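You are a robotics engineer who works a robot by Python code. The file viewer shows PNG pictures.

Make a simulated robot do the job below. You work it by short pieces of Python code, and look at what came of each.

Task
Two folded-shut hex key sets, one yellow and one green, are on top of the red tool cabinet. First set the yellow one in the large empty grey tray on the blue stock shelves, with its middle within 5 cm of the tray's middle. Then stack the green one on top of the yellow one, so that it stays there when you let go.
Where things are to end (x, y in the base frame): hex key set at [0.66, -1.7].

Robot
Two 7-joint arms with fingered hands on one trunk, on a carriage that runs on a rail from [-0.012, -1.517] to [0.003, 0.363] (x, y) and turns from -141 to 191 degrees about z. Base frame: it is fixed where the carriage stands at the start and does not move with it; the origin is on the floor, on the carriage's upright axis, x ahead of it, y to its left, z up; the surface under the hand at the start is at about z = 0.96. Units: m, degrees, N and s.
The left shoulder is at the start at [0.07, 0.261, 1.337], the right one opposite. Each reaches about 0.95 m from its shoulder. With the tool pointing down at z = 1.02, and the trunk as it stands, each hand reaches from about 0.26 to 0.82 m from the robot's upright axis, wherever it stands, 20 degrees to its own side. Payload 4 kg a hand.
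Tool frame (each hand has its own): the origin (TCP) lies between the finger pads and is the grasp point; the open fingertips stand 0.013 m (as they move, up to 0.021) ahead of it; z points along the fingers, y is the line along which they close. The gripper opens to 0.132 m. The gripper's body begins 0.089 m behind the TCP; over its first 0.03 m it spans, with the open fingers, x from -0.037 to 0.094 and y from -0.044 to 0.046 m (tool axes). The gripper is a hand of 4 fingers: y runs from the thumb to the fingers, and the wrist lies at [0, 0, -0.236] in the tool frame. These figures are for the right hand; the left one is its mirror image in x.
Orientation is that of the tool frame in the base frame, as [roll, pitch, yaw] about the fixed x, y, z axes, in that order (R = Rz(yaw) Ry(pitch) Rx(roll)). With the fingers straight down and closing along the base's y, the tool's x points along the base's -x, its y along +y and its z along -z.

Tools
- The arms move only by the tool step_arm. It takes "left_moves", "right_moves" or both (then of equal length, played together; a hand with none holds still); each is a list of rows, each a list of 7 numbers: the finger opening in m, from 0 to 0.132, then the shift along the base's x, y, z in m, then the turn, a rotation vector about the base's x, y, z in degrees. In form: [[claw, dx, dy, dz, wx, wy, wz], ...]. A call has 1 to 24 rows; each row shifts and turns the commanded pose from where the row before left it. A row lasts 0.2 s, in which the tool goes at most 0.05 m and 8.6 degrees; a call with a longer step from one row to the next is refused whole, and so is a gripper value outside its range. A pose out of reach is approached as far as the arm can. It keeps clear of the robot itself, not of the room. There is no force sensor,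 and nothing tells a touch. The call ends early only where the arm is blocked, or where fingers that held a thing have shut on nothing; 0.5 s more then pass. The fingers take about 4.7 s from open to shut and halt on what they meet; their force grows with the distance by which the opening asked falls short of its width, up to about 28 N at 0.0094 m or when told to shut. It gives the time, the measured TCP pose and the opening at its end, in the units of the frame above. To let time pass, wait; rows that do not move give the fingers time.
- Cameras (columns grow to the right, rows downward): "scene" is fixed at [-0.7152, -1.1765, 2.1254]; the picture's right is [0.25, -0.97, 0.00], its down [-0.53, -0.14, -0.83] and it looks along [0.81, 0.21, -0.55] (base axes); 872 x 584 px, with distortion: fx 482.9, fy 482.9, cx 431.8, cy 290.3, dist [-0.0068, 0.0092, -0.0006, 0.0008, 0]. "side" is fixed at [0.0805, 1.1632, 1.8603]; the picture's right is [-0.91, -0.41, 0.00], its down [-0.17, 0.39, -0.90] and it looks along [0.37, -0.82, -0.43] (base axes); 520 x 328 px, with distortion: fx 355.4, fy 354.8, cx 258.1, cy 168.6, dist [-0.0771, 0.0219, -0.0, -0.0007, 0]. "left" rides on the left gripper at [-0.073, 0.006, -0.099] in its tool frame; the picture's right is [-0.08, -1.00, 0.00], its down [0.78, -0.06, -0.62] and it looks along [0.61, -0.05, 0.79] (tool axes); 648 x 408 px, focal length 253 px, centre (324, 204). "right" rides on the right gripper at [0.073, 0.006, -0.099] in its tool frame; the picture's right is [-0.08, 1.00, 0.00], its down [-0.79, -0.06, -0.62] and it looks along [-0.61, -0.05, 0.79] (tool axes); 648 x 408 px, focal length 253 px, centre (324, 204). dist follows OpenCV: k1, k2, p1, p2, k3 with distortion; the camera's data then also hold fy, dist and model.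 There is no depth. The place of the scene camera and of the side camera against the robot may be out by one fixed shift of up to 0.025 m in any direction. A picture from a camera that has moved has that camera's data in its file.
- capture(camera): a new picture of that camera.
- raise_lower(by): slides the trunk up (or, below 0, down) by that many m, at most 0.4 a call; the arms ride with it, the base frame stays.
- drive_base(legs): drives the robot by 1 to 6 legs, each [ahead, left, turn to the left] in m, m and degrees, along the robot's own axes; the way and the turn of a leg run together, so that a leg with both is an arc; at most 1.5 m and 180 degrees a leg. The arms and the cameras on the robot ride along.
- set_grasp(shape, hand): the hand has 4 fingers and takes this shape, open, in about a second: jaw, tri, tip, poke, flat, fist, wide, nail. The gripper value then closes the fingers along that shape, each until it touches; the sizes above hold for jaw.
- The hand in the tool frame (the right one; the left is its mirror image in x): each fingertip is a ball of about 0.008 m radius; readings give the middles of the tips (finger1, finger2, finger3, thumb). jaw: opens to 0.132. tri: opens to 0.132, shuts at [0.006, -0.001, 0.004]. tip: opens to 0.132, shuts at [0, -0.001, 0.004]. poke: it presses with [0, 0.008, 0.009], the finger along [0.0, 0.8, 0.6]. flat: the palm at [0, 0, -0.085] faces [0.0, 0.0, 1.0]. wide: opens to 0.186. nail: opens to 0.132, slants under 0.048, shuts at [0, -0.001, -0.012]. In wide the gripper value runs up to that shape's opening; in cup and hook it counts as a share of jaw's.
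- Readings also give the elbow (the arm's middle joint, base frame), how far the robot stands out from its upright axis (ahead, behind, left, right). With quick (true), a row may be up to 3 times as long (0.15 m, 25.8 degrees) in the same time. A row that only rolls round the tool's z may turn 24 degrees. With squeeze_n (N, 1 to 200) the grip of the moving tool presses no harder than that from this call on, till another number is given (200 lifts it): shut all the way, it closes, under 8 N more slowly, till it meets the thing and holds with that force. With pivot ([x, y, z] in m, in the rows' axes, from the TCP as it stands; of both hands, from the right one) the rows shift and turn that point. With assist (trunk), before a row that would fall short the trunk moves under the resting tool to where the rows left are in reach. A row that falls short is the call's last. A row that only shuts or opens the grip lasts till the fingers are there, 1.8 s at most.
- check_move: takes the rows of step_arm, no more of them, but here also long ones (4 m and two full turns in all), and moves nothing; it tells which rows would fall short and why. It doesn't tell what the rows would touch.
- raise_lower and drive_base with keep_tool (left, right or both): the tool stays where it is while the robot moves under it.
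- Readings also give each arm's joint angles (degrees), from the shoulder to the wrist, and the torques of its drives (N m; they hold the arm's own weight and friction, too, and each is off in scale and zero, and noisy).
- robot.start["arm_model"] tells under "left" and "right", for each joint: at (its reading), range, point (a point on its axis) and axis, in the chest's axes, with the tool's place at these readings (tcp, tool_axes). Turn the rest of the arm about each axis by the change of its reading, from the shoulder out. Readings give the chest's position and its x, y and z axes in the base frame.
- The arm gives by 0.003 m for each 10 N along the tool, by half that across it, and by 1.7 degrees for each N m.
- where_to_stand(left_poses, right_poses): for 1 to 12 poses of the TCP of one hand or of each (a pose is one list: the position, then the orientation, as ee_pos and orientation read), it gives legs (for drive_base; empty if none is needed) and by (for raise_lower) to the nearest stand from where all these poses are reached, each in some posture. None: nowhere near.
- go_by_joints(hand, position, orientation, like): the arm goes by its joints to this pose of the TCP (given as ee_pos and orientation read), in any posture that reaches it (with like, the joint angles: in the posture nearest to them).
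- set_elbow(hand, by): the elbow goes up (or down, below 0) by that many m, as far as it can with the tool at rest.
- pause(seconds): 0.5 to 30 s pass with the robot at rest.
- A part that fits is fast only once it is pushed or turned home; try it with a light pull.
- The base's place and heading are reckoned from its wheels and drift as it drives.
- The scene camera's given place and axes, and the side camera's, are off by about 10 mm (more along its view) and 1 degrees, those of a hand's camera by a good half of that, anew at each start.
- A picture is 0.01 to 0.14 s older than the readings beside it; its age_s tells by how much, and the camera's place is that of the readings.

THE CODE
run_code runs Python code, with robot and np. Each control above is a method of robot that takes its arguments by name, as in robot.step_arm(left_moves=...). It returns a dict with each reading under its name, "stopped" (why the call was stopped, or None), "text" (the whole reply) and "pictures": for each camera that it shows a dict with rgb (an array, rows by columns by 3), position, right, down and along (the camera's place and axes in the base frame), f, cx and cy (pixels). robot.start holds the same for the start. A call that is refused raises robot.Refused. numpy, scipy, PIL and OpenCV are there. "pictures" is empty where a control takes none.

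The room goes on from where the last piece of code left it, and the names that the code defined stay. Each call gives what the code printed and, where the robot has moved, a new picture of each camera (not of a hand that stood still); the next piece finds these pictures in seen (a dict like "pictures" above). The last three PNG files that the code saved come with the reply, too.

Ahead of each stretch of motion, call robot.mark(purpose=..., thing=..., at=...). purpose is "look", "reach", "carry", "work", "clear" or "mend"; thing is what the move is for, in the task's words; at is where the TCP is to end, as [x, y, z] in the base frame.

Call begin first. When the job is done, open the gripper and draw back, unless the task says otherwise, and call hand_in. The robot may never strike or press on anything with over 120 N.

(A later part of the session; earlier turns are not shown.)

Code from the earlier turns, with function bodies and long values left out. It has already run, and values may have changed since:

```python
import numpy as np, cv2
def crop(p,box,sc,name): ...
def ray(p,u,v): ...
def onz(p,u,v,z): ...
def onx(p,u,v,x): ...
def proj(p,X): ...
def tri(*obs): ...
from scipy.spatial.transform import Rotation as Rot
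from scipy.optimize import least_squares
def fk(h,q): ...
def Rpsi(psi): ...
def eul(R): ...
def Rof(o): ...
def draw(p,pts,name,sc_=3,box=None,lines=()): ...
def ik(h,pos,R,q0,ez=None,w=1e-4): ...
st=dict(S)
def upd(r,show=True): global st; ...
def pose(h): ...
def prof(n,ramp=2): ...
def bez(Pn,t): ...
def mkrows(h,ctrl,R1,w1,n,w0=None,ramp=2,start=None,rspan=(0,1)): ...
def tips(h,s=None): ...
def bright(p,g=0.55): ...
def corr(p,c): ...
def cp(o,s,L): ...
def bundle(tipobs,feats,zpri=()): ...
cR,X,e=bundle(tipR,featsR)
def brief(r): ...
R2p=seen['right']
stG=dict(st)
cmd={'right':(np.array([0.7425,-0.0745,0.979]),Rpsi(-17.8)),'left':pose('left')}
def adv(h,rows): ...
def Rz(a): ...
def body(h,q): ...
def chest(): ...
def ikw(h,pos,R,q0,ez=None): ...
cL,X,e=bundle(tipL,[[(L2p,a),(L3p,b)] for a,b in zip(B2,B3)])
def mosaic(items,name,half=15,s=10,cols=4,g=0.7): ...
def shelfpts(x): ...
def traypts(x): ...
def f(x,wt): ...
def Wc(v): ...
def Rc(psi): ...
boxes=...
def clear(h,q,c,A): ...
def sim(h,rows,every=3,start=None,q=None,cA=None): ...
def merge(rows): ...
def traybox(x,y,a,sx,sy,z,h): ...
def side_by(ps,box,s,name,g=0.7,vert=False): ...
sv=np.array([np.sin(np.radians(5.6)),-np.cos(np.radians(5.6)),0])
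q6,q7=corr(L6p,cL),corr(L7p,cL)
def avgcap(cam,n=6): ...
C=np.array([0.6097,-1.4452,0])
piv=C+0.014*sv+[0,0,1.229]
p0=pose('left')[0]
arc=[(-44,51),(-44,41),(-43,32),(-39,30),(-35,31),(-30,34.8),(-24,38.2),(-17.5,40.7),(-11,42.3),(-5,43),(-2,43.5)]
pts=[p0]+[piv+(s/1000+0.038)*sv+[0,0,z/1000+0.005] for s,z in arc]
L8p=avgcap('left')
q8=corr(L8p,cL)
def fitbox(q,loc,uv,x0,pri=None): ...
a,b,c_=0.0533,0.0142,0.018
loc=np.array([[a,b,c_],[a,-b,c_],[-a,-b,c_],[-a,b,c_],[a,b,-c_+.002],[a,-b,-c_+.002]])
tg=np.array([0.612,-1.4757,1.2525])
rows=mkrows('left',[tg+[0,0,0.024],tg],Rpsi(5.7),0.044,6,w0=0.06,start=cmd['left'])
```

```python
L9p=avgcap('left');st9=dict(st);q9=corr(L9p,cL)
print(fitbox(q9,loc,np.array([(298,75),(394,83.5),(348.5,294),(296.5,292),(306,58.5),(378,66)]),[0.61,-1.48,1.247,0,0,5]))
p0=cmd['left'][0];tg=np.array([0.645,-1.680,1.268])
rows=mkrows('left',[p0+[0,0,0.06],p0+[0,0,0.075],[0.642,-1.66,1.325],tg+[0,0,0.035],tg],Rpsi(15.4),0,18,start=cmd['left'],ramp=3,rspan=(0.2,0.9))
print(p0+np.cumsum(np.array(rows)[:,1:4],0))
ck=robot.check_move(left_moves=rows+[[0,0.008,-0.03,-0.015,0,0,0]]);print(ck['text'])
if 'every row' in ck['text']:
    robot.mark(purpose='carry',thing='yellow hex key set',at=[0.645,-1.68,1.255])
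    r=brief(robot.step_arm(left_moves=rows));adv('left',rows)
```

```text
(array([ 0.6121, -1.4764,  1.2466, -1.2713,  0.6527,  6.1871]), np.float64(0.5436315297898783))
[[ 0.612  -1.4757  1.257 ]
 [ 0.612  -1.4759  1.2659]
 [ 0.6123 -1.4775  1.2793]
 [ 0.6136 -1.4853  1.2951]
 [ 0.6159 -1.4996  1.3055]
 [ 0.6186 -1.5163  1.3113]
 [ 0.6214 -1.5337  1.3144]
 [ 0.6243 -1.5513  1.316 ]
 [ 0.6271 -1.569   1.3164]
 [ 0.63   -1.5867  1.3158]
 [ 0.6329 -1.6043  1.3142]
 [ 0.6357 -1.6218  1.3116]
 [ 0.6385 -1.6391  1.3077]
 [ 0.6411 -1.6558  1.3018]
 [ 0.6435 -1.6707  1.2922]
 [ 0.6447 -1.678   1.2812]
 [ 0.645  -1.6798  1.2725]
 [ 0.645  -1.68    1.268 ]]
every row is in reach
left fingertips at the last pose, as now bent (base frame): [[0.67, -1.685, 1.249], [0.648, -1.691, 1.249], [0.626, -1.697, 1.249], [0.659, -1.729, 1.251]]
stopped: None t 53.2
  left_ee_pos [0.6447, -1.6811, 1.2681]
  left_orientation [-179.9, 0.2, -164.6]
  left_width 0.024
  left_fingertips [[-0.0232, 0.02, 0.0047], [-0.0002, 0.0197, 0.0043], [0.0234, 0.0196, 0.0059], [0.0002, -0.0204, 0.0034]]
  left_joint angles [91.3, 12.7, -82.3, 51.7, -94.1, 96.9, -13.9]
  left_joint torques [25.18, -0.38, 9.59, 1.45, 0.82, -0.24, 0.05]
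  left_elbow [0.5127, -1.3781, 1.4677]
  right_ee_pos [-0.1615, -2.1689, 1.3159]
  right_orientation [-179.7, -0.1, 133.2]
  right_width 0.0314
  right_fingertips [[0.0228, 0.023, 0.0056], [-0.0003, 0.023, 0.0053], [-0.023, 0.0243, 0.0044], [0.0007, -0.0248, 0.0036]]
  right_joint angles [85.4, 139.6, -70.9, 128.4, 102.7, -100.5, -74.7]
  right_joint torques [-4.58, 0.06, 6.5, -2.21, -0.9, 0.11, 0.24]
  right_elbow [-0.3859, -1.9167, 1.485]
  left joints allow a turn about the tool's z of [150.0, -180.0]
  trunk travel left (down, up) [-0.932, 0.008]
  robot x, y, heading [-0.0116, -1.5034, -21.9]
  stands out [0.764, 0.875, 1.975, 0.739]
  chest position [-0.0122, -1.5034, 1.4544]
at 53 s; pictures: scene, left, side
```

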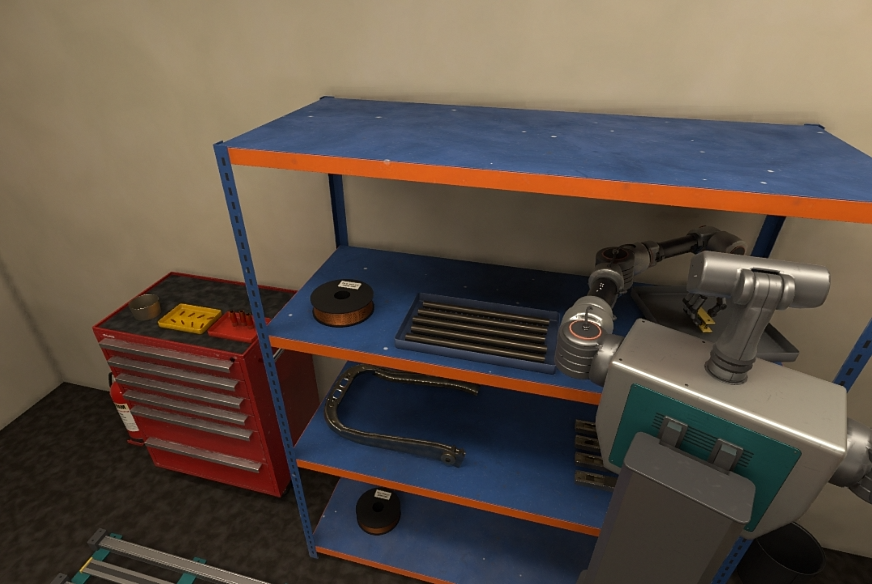

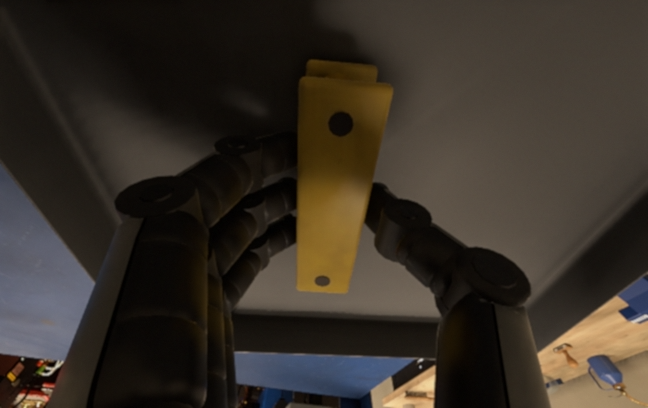

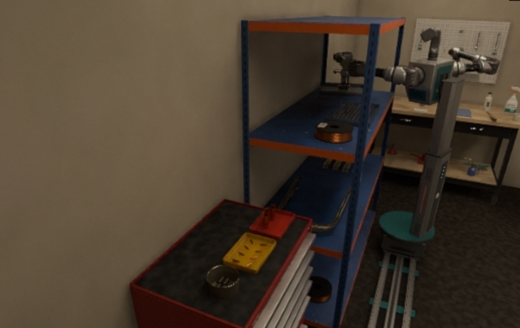

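```python
L10p=avgcap('left');q10=corr(L10p,cL)
crop(bright(L10p,0.5),(0,0,648,408),2,'a.png')
Tf=lambda X:Rz(-15.4)@(X-np.array([0.652,-1.705,0]))
for z in (1.257,1.26,1.263):
    print(z,'L',Tf(onz(q10,2,162,z)),Tf(onz(q10,92,278,z)),'F',Tf(onz(q10,240,351.5,z)),Tf(onz(q10,430,358,z)),'R',Tf(onz(q10,540,351,z)),Tf(onz(q10,646,272,z)))
    print('   q7 L',Tf(onz(q7,549,2,z)),Tf(onz(q7,478,200,z)),'F',Tf(onz(q7,440,335.5,z)),Tf(onz(q7,646,327,z)))
for z in (1.229,1.232,1.235): print(z,Tf(onz(q10,240,314.5,z)),Tf(onz(q10,430,322,z)),Tf(onz(q10,535,301,z)),Tf(onz(q10,646,192,z)))
```

```text
1.257 L [0.0018 0.1777 1.257 ] [-0.0856  0.1774  1.257 ] F [-0.1901  0.0917  1.257 ] [-0.189  -0.0898  1.257 ] R [-0.1657 -0.1861  1.257 ] [-0.0499 -0.1867  1.257 ]
   q7 L [0.0904 0.1627 1.257 ] [-0.0071  0.1635  1.257 ] F [-0.1867  0.154   1.257 ] [-0.1876 -0.0508  1.257 ]
1.26 L [0.0037 0.1735 1.26  ] [-0.0812  0.1733  1.26  ] F [-0.1827  0.09    1.26  ] [-0.1817 -0.0863  1.26  ] R [-0.159  -0.1798  1.26  ] [-0.0465 -0.1804  1.26  ]
   q7 L [0.0905 0.1648 1.26  ] [-0.0047  0.1656  1.26  ] F [-0.18    0.1563  1.26  ] [-0.1809 -0.0437  1.26  ]
1.263 L [0.0056 0.1694 1.263 ] [-0.0768  0.1691  1.263 ] F [-0.1753  0.0883  1.263 ] [-0.1743 -0.0828  1.263 ] R [-0.1524 -0.1736  1.263 ] [-0.0431 -0.1742  1.263 ]
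   q7 L [0.0907 0.1669 1.263 ] [-0.0022  0.1677  1.263 ] F [-0.1734  0.1585  1.263 ] [-0.1743 -0.0366  1.263 ]
1.229 [-0.1755  0.0973  1.229 ] [-0.1742 -0.0942  1.229 ] [-0.1293 -0.1785  1.229 ] [-0.0066 -0.1779  1.229 ]
1.232 [-0.17    0.0959  1.232 ] [-0.1687 -0.0914  1.232 ] [-0.1249 -0.1738  1.232 ] [-0.0049 -0.1732  1.232 ]
1.235 [-0.1645  0.0944  1.235 ] [-0.1632 -0.0885  1.235 ] [-0.1204 -0.1691  1.235 ] [-0.0032 -0.1685  1.235 ]
at 53 s; pictures: a.png
```

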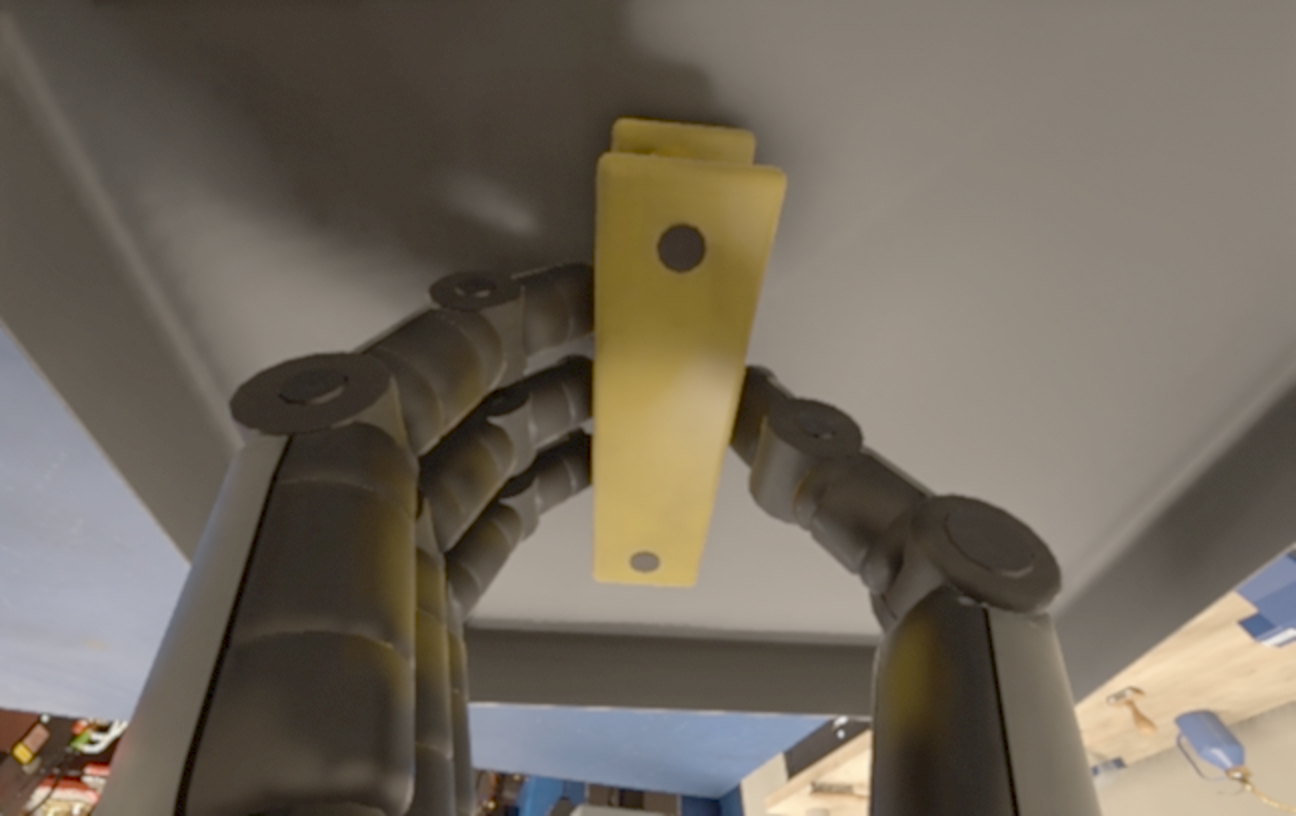

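```python
sv=np.array([np.sin(np.radians(15.4)),-np.cos(np.radians(15.4)),0])
tg=np.array([0.645,-1.680,1.2543])
rows=mkrows('left',[tg],Rpsi(15.4),0,4,start=cmd['left'])+[[0.06,0,0,0,0,0,0]]
robot.mark(purpose='carry',thing='yellow hex key set',at=tg.tolist())
r=upd(robot.step_arm(left_moves=rows),False);adv('left',rows);print(r['stopped'],r['left_ee_pos'],r['left_width'])
L11p=robot.capture(camera='left')['pictures']['left']
if r['left_width']>0.05:
    t2=tg-0.0275*sv+[0,0,0.033]
    rows=mkrows('left',[tg+[0,0,0.033],t2],Rpsi(15.4),0.06,6,start=cmd['left'])
    robot.mark(purpose='mend',thing='yellow hex key set',at=t2.round(3).tolist())
    r=brief(robot.step_arm(left_moves=rows));adv('left',rows)
L12p=avgcap('left')
side_by([L11p,L12p],(280,30,440,310),4,'a.png')
```

```text
None [0.6457, -1.6805, 1.2551] 0.0593
stopped: None t 56.9
  left_ee_pos [0.6381, -1.6537, 1.2881]
  left_orientation [-179.8, 0.2, -164.6]
  left_width 0.0594
  left_fingertips [[-0.0231, 0.0369, 0.0055], [-0.0001, 0.038, 0.0049], [0.0234, 0.0381, 0.0049], [-0.0005, -0.0395, 0.0028]]
  left_joint angles [92.5, 17.5, -81.6, 58.7, -92.9, 98.8, -11.6]
  left_joint torques [23.53, -0.59, 9.56, 0.67, 0.78, -0.13, 0.12]
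  left_elbow [0.5196, -1.3497, 1.4758]
  right_ee_pos [-0.1617, -2.1686, 1.3161]
  right_orientation [-179.7, -0.1, 133.2]
  right_width 0.0315
  right_fingertips [[0.0228, 0.023, 0.0056], [-0.0003, 0.023, 0.0053], [-0.023, 0.0243, 0.0044], [0.0007, -0.0248, 0.0036]]
  right_joint angles [85.4, 139.6, -70.9, 128.4, 102.7, -100.5, -74.7]
  right_joint torques [-5.05, -0.32, 6.63, -1.94, -1.01, 0.09, 0.25]
  right_elbow [-0.3859, -1.9167, 1.485]
  left joints allow a turn about the tool's z of [160.0, -180.0]
  trunk travel left (down, up) [-0.932, 0.008]
  robot x, y, heading [-0.0116, -1.5034, -21.9]
  stands out [0.75, 0.875, 1.975, 0.739]
  chest position [-0.0123, -1.503, 1.4544]
at 57 s; pictures: scene, left, side, a.png
```

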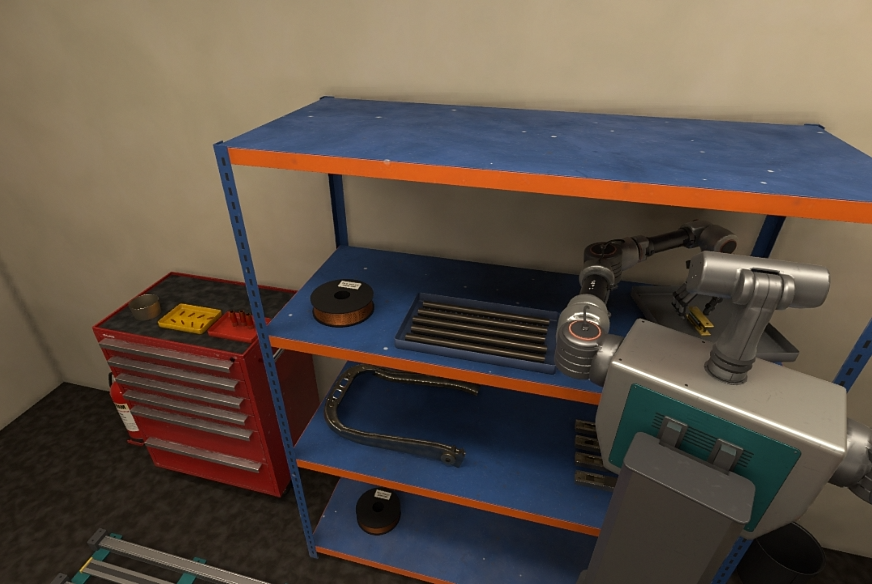

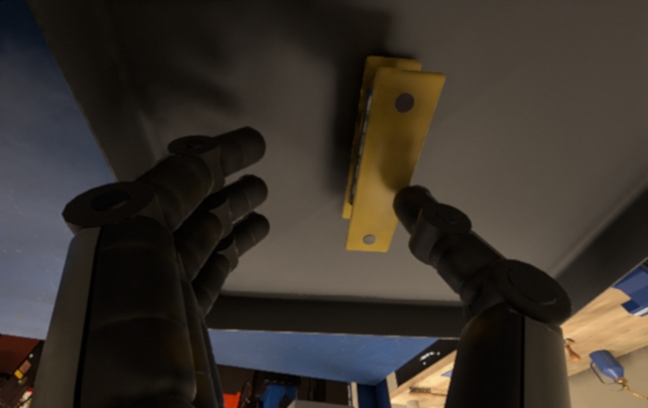

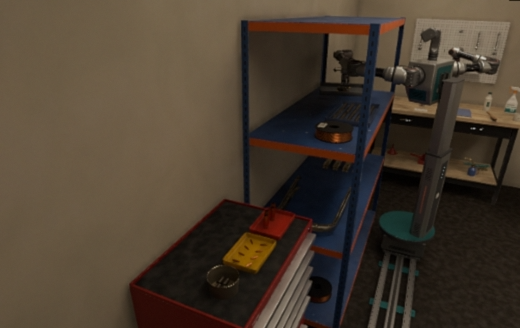

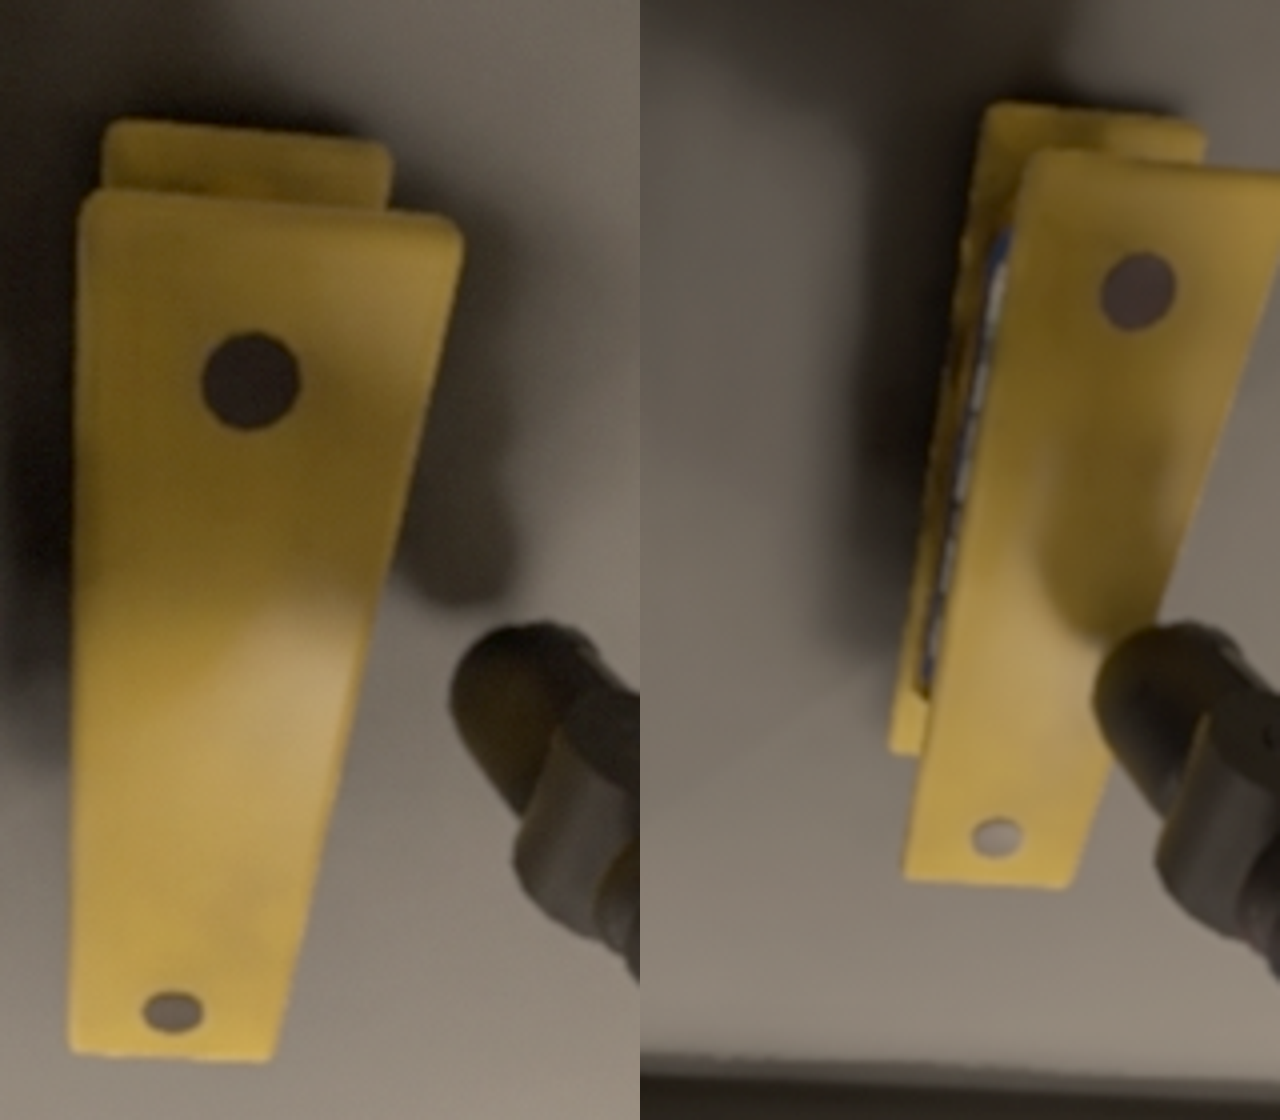

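```python
q11,q12=corr(L11p,cL),corr(L12p,cL)
print(fitbox(q11,loc,cp((280,30),4,[(79,186),(468,217),(272,1063),(68,1054),(104,117),(395,143)]),[0.645,-1.68,1.25,0,0,15]))
loc7=np.vstack([loc,[-a,b,-c_+0.003]])
x,e=fitbox(q12,loc7,np.array([(377.5,66.7),(446.5,73.5),(387.3,252.3),(346,250),(366.5,55),(422.5,60),(342.3,218.5)]),[0.645,-1.68,1.25,0,0,15]);print(x,e)
th=tips('left')[3];print(th,(th-x[:3])@sv,th[2]-x[2]-0.018-0.008)
for z in (1.284,1.285): t_=onz(q12,410.5,203,z);print(t_,(t_-x[:3])@sv)
Yx=x
```

```text
(array([ 0.646 , -1.6814,  1.2498, -0.3002,  0.1378, 15.5639]), np.float64(0.43744131363322075))
[ 0.6456 -1.6825  1.2498 -0.5136  0.0174 15.7487] 0.5560039839465541
[ 0.6491 -1.6917  1.2854] 0.00978924247684748 0.009598921756591963
[ 0.6476 -1.6921  1.284 ] 0.009842957686181115
[ 0.6482 -1.6915  1.285 ] 0.009359870015588976
at 57 s; pictures: none, as the robot has not moved
```

```python
def sz_rows(path,w=0.06):
    path=np.array(path,float)/1000
    return [[w,*map(float,sv*d[0]+[0,0,d[1]]),0,0,0] for d in np.diff(path,axis=0)]
rows=sz_rows([(-4.6,53.6),(-4,48),(-3.5,43.5),(-3.3,40.5),(-1,40.5),(3,40.6),(8,40.2),(13.6,38.9)])
end=cmd['left'][0]+np.array(rows)[:,1:4].sum(0)
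robot.mark(purpose='mend',thing='yellow hex key set',at=end.round(3).tolist())
r=brief(robot.step_arm(left_moves=rows));adv('left',rows)
```

```text
stopped: None t 58.7
  left_ee_pos [0.6435, -1.6694, 1.2725]
  left_orientation [-179.7, 0.1, -164.7]
  left_width 0.0632
  left_fingertips [[-0.0231, 0.0369, 0.0055], [-0.0001, 0.038, 0.0049], [0.0234, 0.0381, 0.0049], [0.0002, -0.0417, 0.0052]]
  left_joint angles [91.5, 14.6, -82.1, 54.5, -93.7, 97.3, -13.0]
  left_joint torques [24.82, -1.01, 8.58, 0.55, 0.66, 0.11, -0.02]
  left_elbow [0.5154, -1.3652, 1.4676]
  right_ee_pos [-0.1615, -2.169, 1.3159]
  right_orientation [-179.7, -0.1, 133.2]
  right_width 0.0315
  right_fingertips [[0.0228, 0.023, 0.0056], [-0.0003, 0.023, 0.0053], [-0.023, 0.0243, 0.0044], [0.0007, -0.0248, 0.0036]]
  right_joint angles [85.4, 139.6, -70.9, 128.4, 102.7, -100.5, -74.7]
  right_joint torques [-5.23, -0.57, 6.71, -2.39, -0.89, 0.03, 0.24]
  right_elbow [-0.3859, -1.9167, 1.485]
  left joints allow a turn about the tool's z of [150.0, -180.0]
  trunk travel left (down, up) [-0.932, 0.008]
  robot x, y, heading [-0.0116, -1.5034, -21.9]
  stands out [0.76, 0.875, 1.975, 0.739]
  chest position [-0.0122, -1.5035, 1.4542]
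at 59 s; pictures: scene, left, side
```

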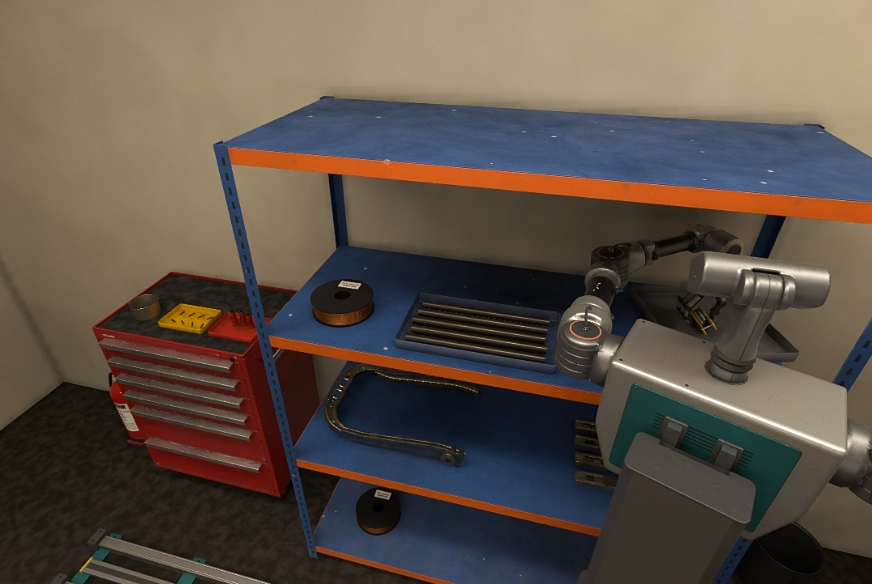

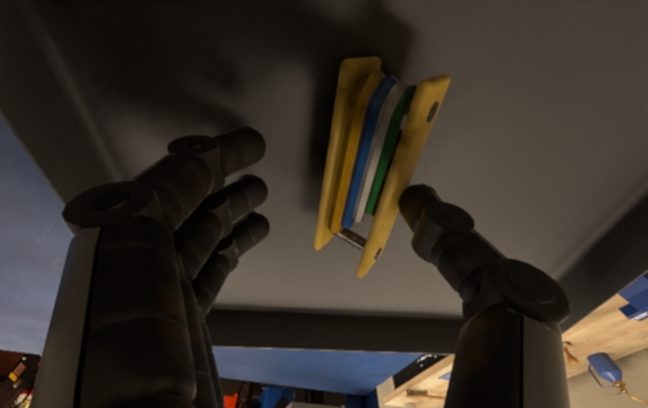

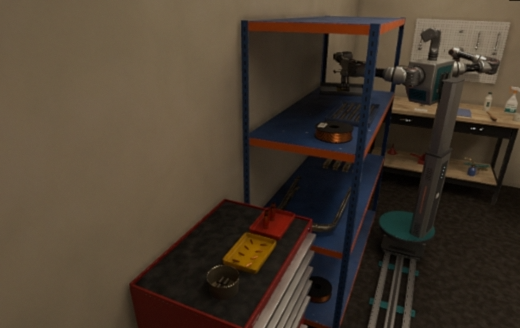

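```python
q13=corr(seen['left'],cL)
l13=np.array([[a,b,c_-.002],[a,-b,c_],[-a,b,c_-.002],[a,b,-c_+.001],[a,-b,-c_+.003],[-a,b,-c_+.002]])
x,e=fitbox(q13,l13,np.array([(421,82),(451,74),(359.5,278),(343,58),(381,56),(316,251)]),[0.645,-1.69,1.255,45,0,15]);print(x,e)
Rb=Rot.from_euler('xyz',x[3:],degrees=True);pv=Rb.apply([0,-b,-c_])+x[:3];th=tips('left')[3]
s0,z0=(th-pv)@sv*1000,(th[2]-1.2318)*1000
print('pivot',pv,'thumb',s0,z0,Rb.inv().apply(th-x[:3]))
```

```text
[ 0.6491 -1.6906  1.254  51.9426 -0.3332 13.2228] 1.4328969888797087
pivot [ 0.648  -1.6853  1.2318] thumb 25.21777846494078 35.7180694938024 [ 0.0008 -0.0016  0.0239]
at 59 s; pictures: none, as the robot has not moved
```

```python
rows=sz_rows([(24,35.7),(28,33.5),(33,30),(37.5,26),(41.5,22.5),(45,20.5),(49,20),(53,22)])
end=cmd['left'][0]+np.array(rows)[:,1:4].sum(0)
robot.mark(purpose='mend',thing='yellow hex key set',at=end.round(3).tolist())
r=upd(robot.step_arm(left_moves=rows),False);adv('left',rows);print(r['stopped'],r['left_ee_pos'],r['left_width'])
L14p=robot.capture(camera='left')['pictures']['left']
if r['stopped'] is None:
    tg=cmd['left'][0]+[0,0,0.065]
    rows=mkrows('left',[tg],Rpsi(15.4),0.06,5,start=cmd['left'])
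    robot.mark(purpose='clear',thing='yellow hex key set',at=tg.round(3).tolist())
    r=brief(robot.step_arm(left_moves=rows));adv('left',rows)
L15p=avgcap('left')
side_by([L14p,L15p],(250,20,420,300),4,'a.png')
```

```text
None [0.6506, -1.6999, 1.26] 0.0596
stopped: None t 61.9
  left_ee_pos [0.6514, -1.7002, 1.3239]
  left_orientation [-179.8, 0.2, -164.7]
  left_width 0.0596
  left_fingertips [[-0.0231, 0.0369, 0.0055], [-0.0001, 0.038, 0.0049], [0.0234, 0.0381, 0.0049], [0.0002, -0.0389, 0.0042]]
  left_joint angles [96.3, 7.6, -81.4, 42.5, -92.8, 100.8, -17.6]
  left_joint torques [25.32, -0.72, 7.59, 0.44, 0.66, -0.04, 0.02]
  left_elbow [0.5007, -1.41, 1.499]
  right_ee_pos [-0.1618, -2.1688, 1.3159]
  right_orientation [-179.7, -0.1, 133.2]
  right_width 0.0315
  right_fingertips [[0.0228, 0.023, 0.0056], [-0.0003, 0.023, 0.0053], [-0.023, 0.0243, 0.0044], [0.0007, -0.0248, 0.0036]]
  right_joint angles [85.4, 139.6, -70.9, 128.4, 102.7, -100.5, -74.7]
  right_joint torques [-4.76, -0.34, 6.49, -2.22, -0.93, 0.08, 0.25]
  right_elbow [-0.3859, -1.9167, 1.485]
  left joints allow a turn about the tool's z of [150.0, -190.0]
  trunk travel left (down, up) [-0.932, 0.008]
  robot x, y, heading [-0.0116, -1.5034, -21.9]
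  stands out [0.774, 0.875, 1.975, 0.739]
  chest position [-0.0125, -1.5032, 1.4544]
at 62 s; pictures: scene, left, side, a.png
```

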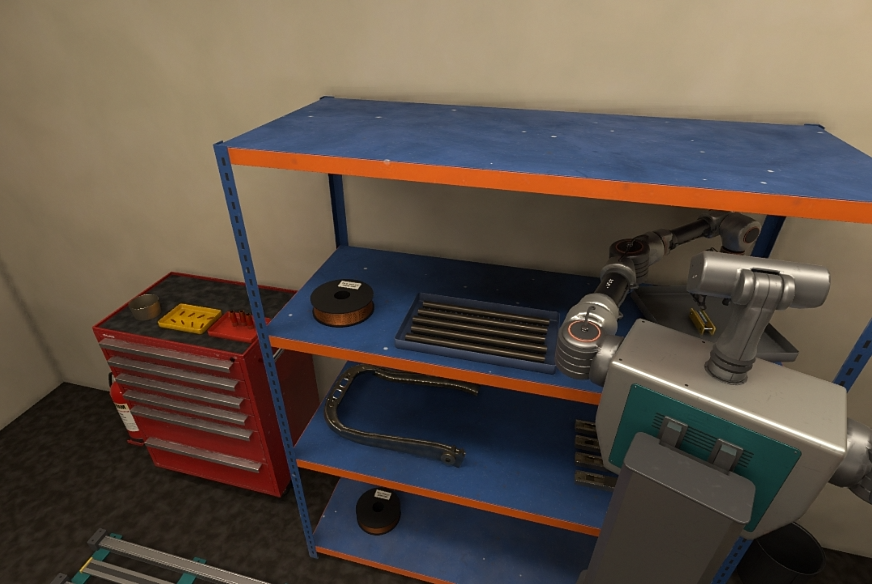

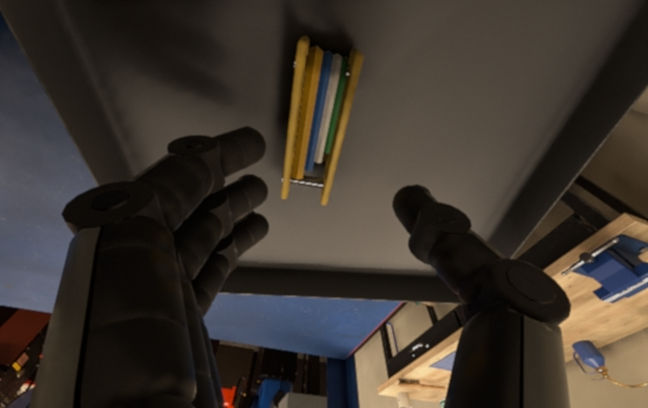

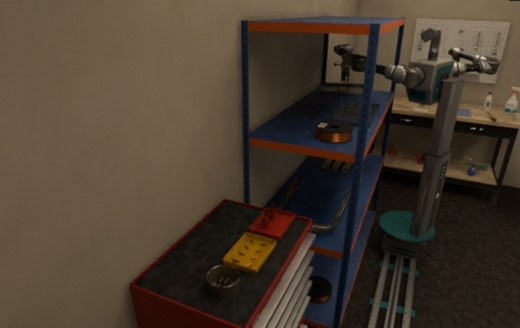

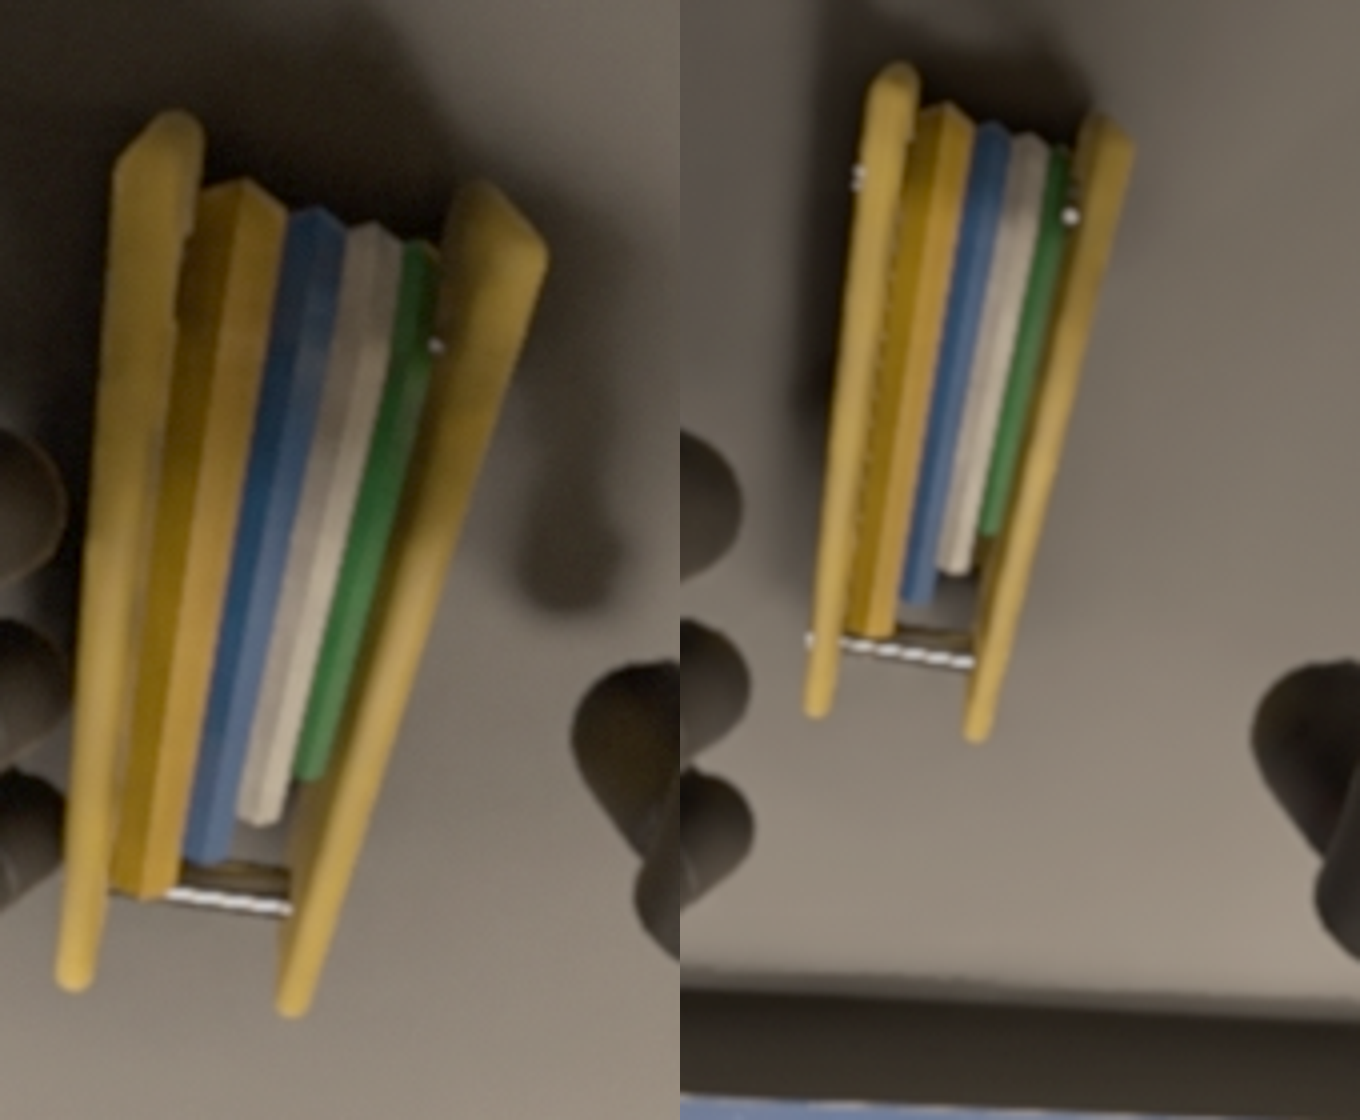

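```python
q14,q15=corr(L14p,cL),corr(L15p,cL)
ra,rb,rh=0.0525,0.0157,0.0135
locU=np.array([[ra,rb,rh],[ra,-rb,rh],[-ra,-rb,rh],[-ra,rb,rh],[ra+.0008,rb,-rh+.001],[ra+.0008,-rb,-rh+.001]])
print(fitbox(q14,locU,cp((250,20),4,[(148,165),(518,250),(292,1014),(74,988),(176,110),(478,180)]),[0.65,-1.7,1.246,0,0,10],[(3,0,.5),(4,0,.5)]))
xY,e=fitbox(q15,locU,cp((250,20),4,[(210,92),(434,146),(296,740),(137,715),(220,62),(421,113)]),[0.65,-1.7,1.246,0,0,10],[(3,0,.5),(4,0,.5)]);print(xY,e,Tf(xY[:3]))
print('tray L',Tf(onz(q15,2,27,1.264)),Tf(onz(q15,92,180,1.264)),'F',Tf(onz(q15,230,293,1.264)),Tf(onz(q15,450,302.5,1.264)),'R',Tf(onz(q15,520,250,1.264)),Tf(onz(q15,646,88,1.264)))
sc7=avgcap('scene')
worst=[]
for y,hd in zip(np.linspace(-1.503,-1.1,20),np.linspace(-21.9,0,20)):
    for h in('left','right'): worst.append((clear(h,st[h+'_joint angles'],np.array([0.008*y,y,1.454]),Rz(hd)),h,round(y,2)))
print(sorted(worst)[:2],min(w for w in worst if w[1]=='right'))
if min(worst)[0][0]>0.04 and np.linalg.norm(Tf(xY[:3])[:2])<0.02:
    robot.mark(purpose='carry',thing='green hex key set',at=[0.652,-1.7,1.283])
    r=brief(robot.drive_base(legs=[[-0.0738,0.3987,21.9]]))
```

```text
(array([ 0.6505, -1.6925,  1.2457,  0.152 , -0.312 ,  9.0261]), np.float64(0.5321402578712369))
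[ 0.6494 -1.6911  1.2455  0.0432 -0.2909  9.0179] 0.5633921705934066 [0.0012 0.014  1.2455]
tray L [0.0508 0.1741 1.264 ] [-0.0393  0.1719  1.264 ] F [-0.1722  0.0936  1.264 ] [-0.1709 -0.1421  1.264 ] R [-0.0854 -0.1727  1.264 ] [ 0.0486 -0.1715  1.264 ]
[((0.06972538667316702, 'hand', 's2'), 'left', np.float64(-1.5)), ((0.06972538667316702, 'hand', 's2'), 'left', np.float64(-1.48))] ((0.10548185567217194, 'hand', 'postR'), 'right', np.float64(-1.1))
stopped: None t 65.0
  left_ee_pos [0.6791, -1.0302, 1.3255]
  left_orientation [-179.8, 0.3, -142.6]
  left_width 0.0596
  left_fingertips [[-0.0231, 0.0369, 0.0055], [-0.0001, 0.038, 0.0049], [0.0234, 0.0381, 0.0049], [0.0002, -0.0389, 0.0042]]
  left_joint angles [96.3, 7.6, -81.5, 42.5, -92.8, 100.8, -17.6]
  left_joint torques [24.66, -0.38, 7.87, 1.07, 0.73, -0.23, 0.11]
  left_elbow [0.4276, -0.8171, 1.5006]
  right_ee_pos [0.1034, -1.7698, 1.3157]
  right_orientation [-179.6, -0.2, 155.5]
  right_width 0.0315
  right_fingertips [[0.0228, 0.023, 0.0056], [-0.0003, 0.023, 0.0053], [-0.023, 0.0243, 0.0044], [0.0007, -0.0248, 0.0036]]
  right_joint angles [85.4, 139.6, -70.9, 128.4, 102.7, -100.5, -74.7]
  right_joint torques [-4.77, 0.03, 6.31, -2.12, -1.04, 0.13, 0.22]
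  right_elbow [-0.2014, -1.6253, 1.4849]
  trunk travel left (down, up) [-0.932, 0.008]
  robot x, y, heading [-0.0086, -1.1026, 0.4]
  stands out [0.774, 0.265, 1.673, 0.738]
  chest position [-0.0092, -1.0982, 1.4547]
at 65 s; pictures: scene, right, left, side
```

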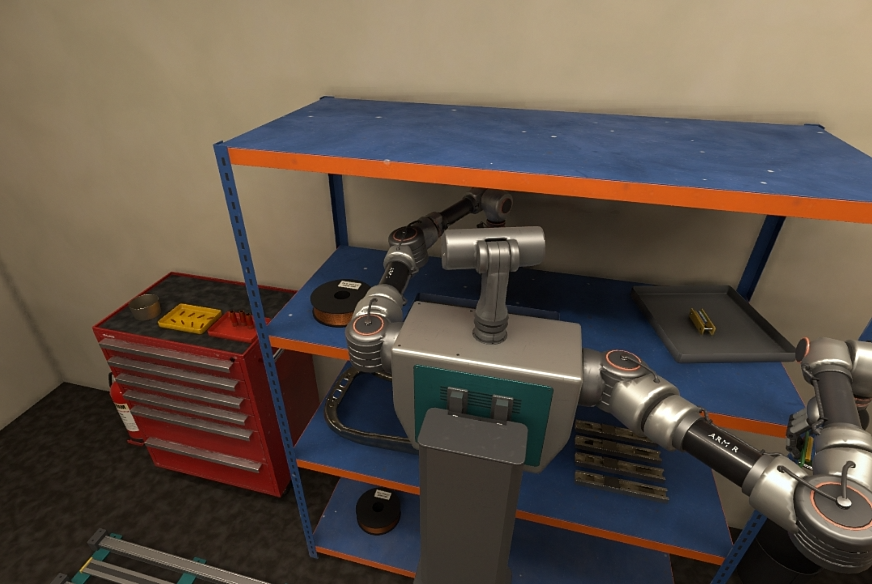

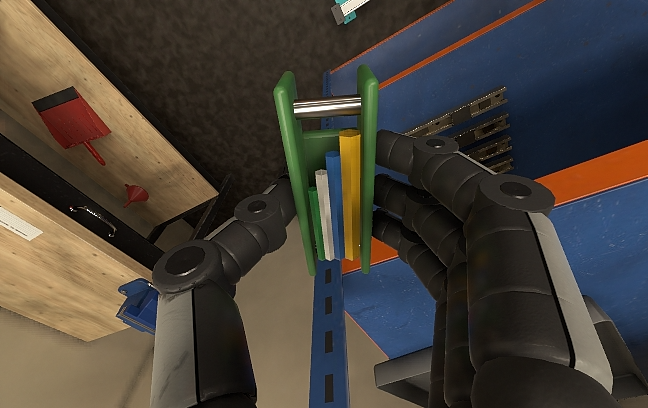

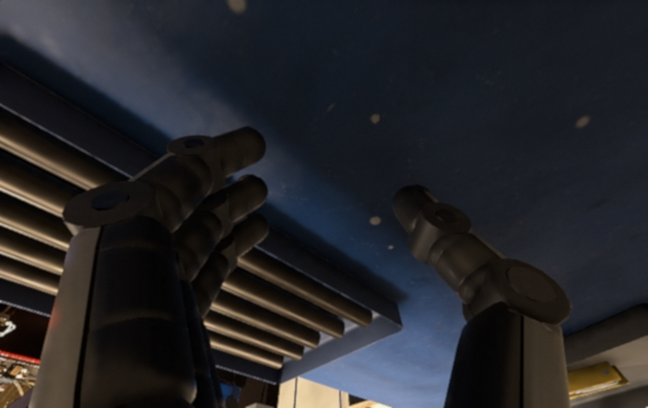

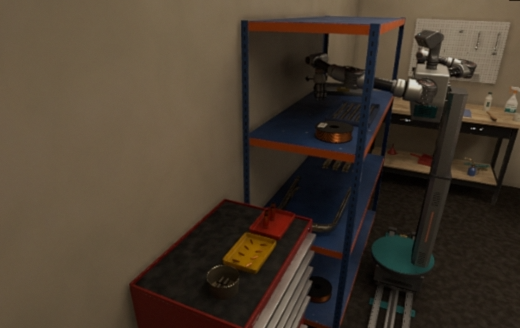

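```python
R5p=avgcap('right');r5=corr(R5p,cR)
print('post/beam',onz(r5,341,275,1.229),'beam',onz(r5,646,179,1.229),'tray corner',onz(r5,376,388,1.264))
side_by([R2p,R5p],(260,55,400,285),5,'a.png',g=0.8)
locR=np.array([[-ra,-rb,rh],[-ra,rb,rh],[ra,rb,rh],[ra,-rb,rh],[-ra-.0008,-rb,-rh+.001],[-ra-.0008,rb,-rh+.001]])
x,e=fitbox(corr(R2p,cR),locR,cp((260,55),5,[(104,180),(570,138),(532,1092),(266,1106),(146,80),(520,45)]),[0.741,-0.075,0.97,0,0,-17]);print(x,e)
Rt=Rof(stG['right_orientation']);print('in tool',Rt.T@(x[:3]-stG['right_ee_pos']))
cmd['right']=(pose('right')[0],Rpsi(-24.5));cmd['left']=(pose('left')[0],Rpsi(37.4))
boxes['postR']=([0.255,-1.88,0],[0.30,-1.837,1.8])
tg=np.array([0.652,-1.6915,1.302])
rowsR=mkrows('right',[[0.27,-1.675,1.315],[0.40,-1.60,1.315],[0.56,-1.70,1.318],tg],Rpsi(9),0,22,start=cmd['right'],ramp=3)
np.set_printoptions(precision=3);sim('right',rowsR,2);np.set_printoptions(precision=4)
print(robot.check_move(right_moves=rowsR+[[0,0,0,-0.02,0,0,0]])['text'])
```

```text
post/beam [ 0.2658 -1.8445  1.229 ] beam [ 0.2672 -1.5575  1.229 ] tray corner [ 0.5422 -1.9158  1.264 ]
[  0.7409  -0.073    0.973   -0.7859   0.4767 -17.7613] 0.27780167147399537
in tool [0.0027 0.0015 0.0068]
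1 [ 0.123 -1.759  1.316] [  85.  138.  -70.  130.  103. -100.  -72.] 0.0 [-0.19  -1.633  1.487] (0.08842910137343496, 'hand', 'postR')
3 [ 0.169 -1.733  1.315] [ 84. 132. -69. 133. 105. -99. -66.] 0.0 [-0.16  -1.658  1.49 ] (0.06974106732893465, 'hand', 'postR')
5 [ 0.224 -1.706  1.315] [ 82. 123. -67. 134. 105. -99. -60.] 0.0 [-0.114 -1.687  1.491] (0.06611774235730244, 'hand', 's2')
7 [ 0.28  -1.683  1.315] [  81.  114.  -65.  133.  104. -100.  -56.] 0.0 [-0.057 -1.712  1.488] (0.06029671540720577, 'hand', 's2')
9 [ 0.338 -1.667  1.315] [  80.  103.  -63.  128.  102. -101.  -54.] 0.0 [ 0.007 -1.728  1.479] (0.06023777641837852, 'hand', 's2')
11 [ 0.398 -1.66   1.315] [  79.   93.  -63.  121.   99. -104.  -55.] 0.0 [ 0.072 -1.733  1.468] (0.060024538505363434, 'hand', 's2')
13 [ 0.459 -1.662  1.314] [  80.   84.  -63.  111.   95. -106.  -60.] 0.0 [ 0.134 -1.726  1.457] (0.059400409495181605, 'hand', 's2')
15 [ 0.518 -1.671  1.313] [  81.   74.  -64.   98.   90. -108.  -67.] 0.0 [ 0.192 -1.71   1.449] (0.05798203721091205, 'hand', 's2')
17 [ 0.578 -1.683  1.31 ] [  84.   65.  -66.   83.   85. -108.  -78.] 0.0 [ 0.248 -1.683  1.447] (0.05512659111650947, 'hand', 's2')
19 [ 0.63  -1.692  1.305] [  87.   55.  -68.   66.   80. -106.  -89.] 0.0 [ 0.3   -1.647  1.453] (0.05031902895188861, 'hand', 's2')
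21 [ 0.652 -1.692  1.302] [  88.   50.  -70.   57.   78. -105.  -94.] 0.0 [ 0.324 -1.625  1.458] (0.04700119649042417, 'hand', 's2')
every row is in reach
right fingertips at the last pose, as now bent (base frame): [[0.626, -1.674, 1.277], [0.649, -1.67, 1.277], [0.671, -1.666, 1.277], [0.656, -1.718, 1.278]]
at 65 s; pictures: scene, side, a.png
```

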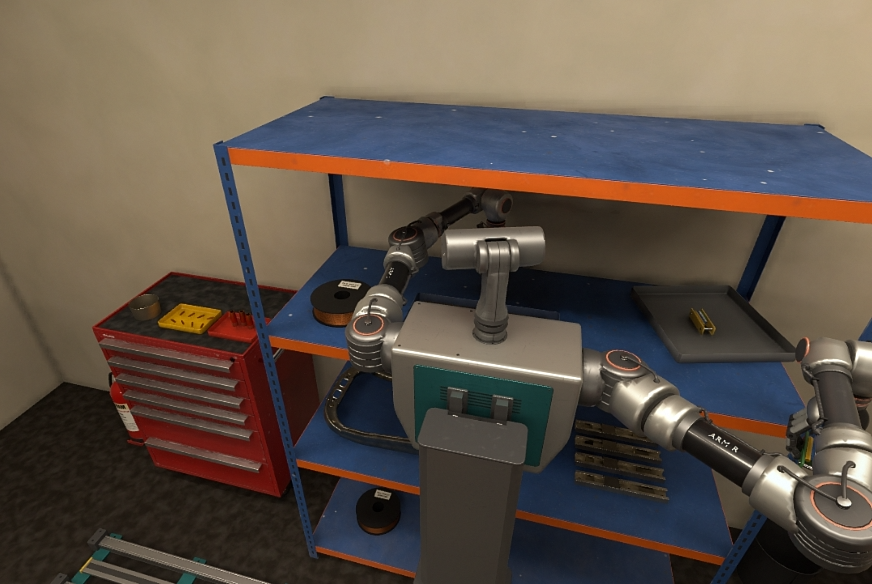

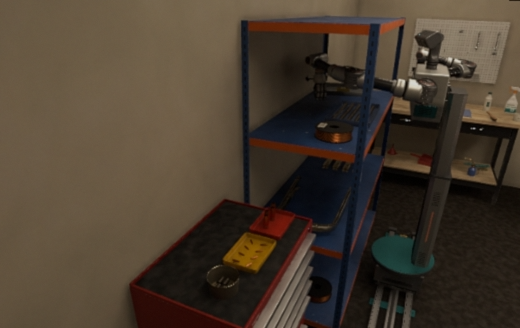

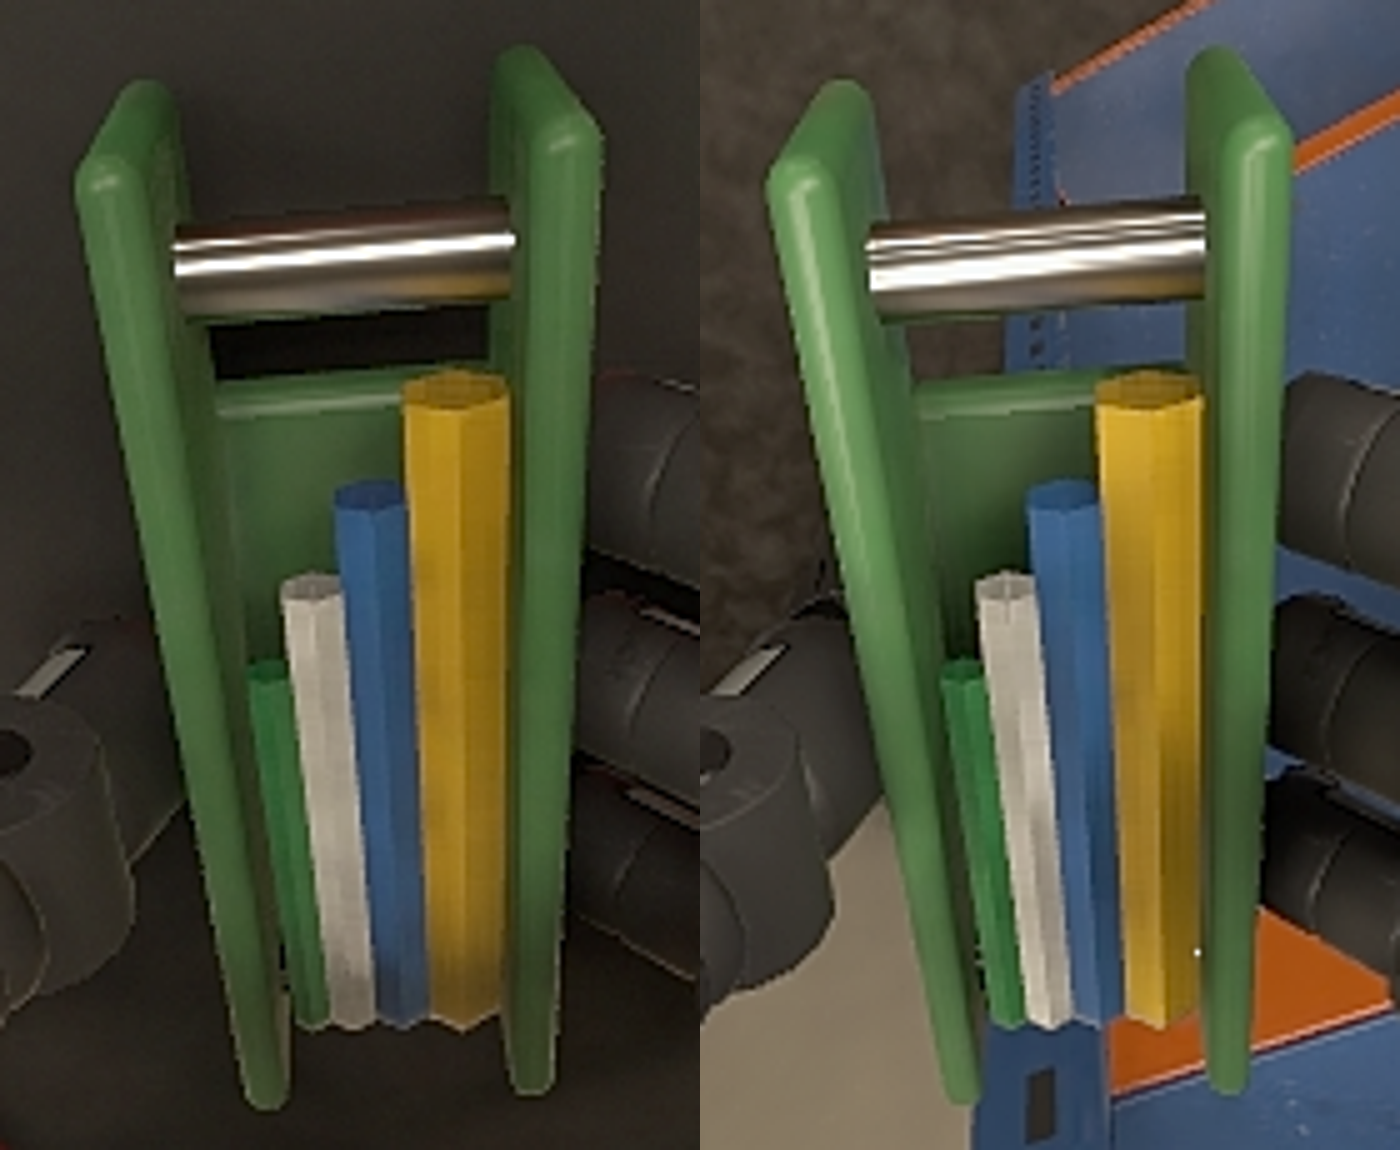

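```python
robot.mark(purpose='carry',thing='green hex key set',at=[0.652,-1.692,1.283])
r=brief(robot.step_arm(right_moves=rowsR,squeeze_n=20));adv('right',rowsR)
R6p=avgcap('right');side_by([R6p],(250,0,410,290),4,'a.png',g=0.55)
L16p=avgcap('left');side_by([L16p],(548,320,648,408),10,'b.png',g=0.6)
```

```text
stopped: None t 69.8
  left_ee_pos [0.679, -1.0312, 1.3244]
  left_orientation [-179.9, 0.3, -142.6]
  left_width 0.0596
  left_fingertips [[-0.0231, 0.0369, 0.0055], [-0.0001, 0.038, 0.0049], [0.0234, 0.0381, 0.0049], [0.0002, -0.0389, 0.0042]]
  left_joint angles [96.3, 7.6, -81.5, 42.5, -92.8, 100.7, -17.6]
  left_joint torques [24.69, -0.63, 7.79, 0.49, 0.68, -0.1, 0.06]
  left_elbow [0.4277, -0.8162, 1.5016]
  right_ee_pos [0.6528, -1.6935, 1.3028]
  right_orientation [-179.7, -0.3, -170.9]
  right_width 0.0315
  right_fingertips [[0.0228, 0.023, 0.0056], [-0.0003, 0.0235, 0.0052], [-0.023, 0.0243, 0.0044], [0.0, -0.0255, 0.0034]]
  right_joint angles [85.7, 49.0, -63.7, 56.2, 74.0, -107.5, -94.7]
  right_joint torques [24.92, 0.01, 4.46, 1.99, -1.02, 0.17, 0.27]
  right_elbow [0.3298, -1.6186, 1.4495]
  right joints allow a turn about the tool's z of [270.0, -80.0]
  trunk travel left (down, up) [-0.932, 0.008]
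  robot x, y, heading [-0.0086, -1.1027, 0.4]
  stands out [0.774, 0.219, 1.673, 0.664]
  chest position [-0.0078, -1.0981, 1.4552]
at 70 s; pictures: scene, right, side, a.png, b.png
```

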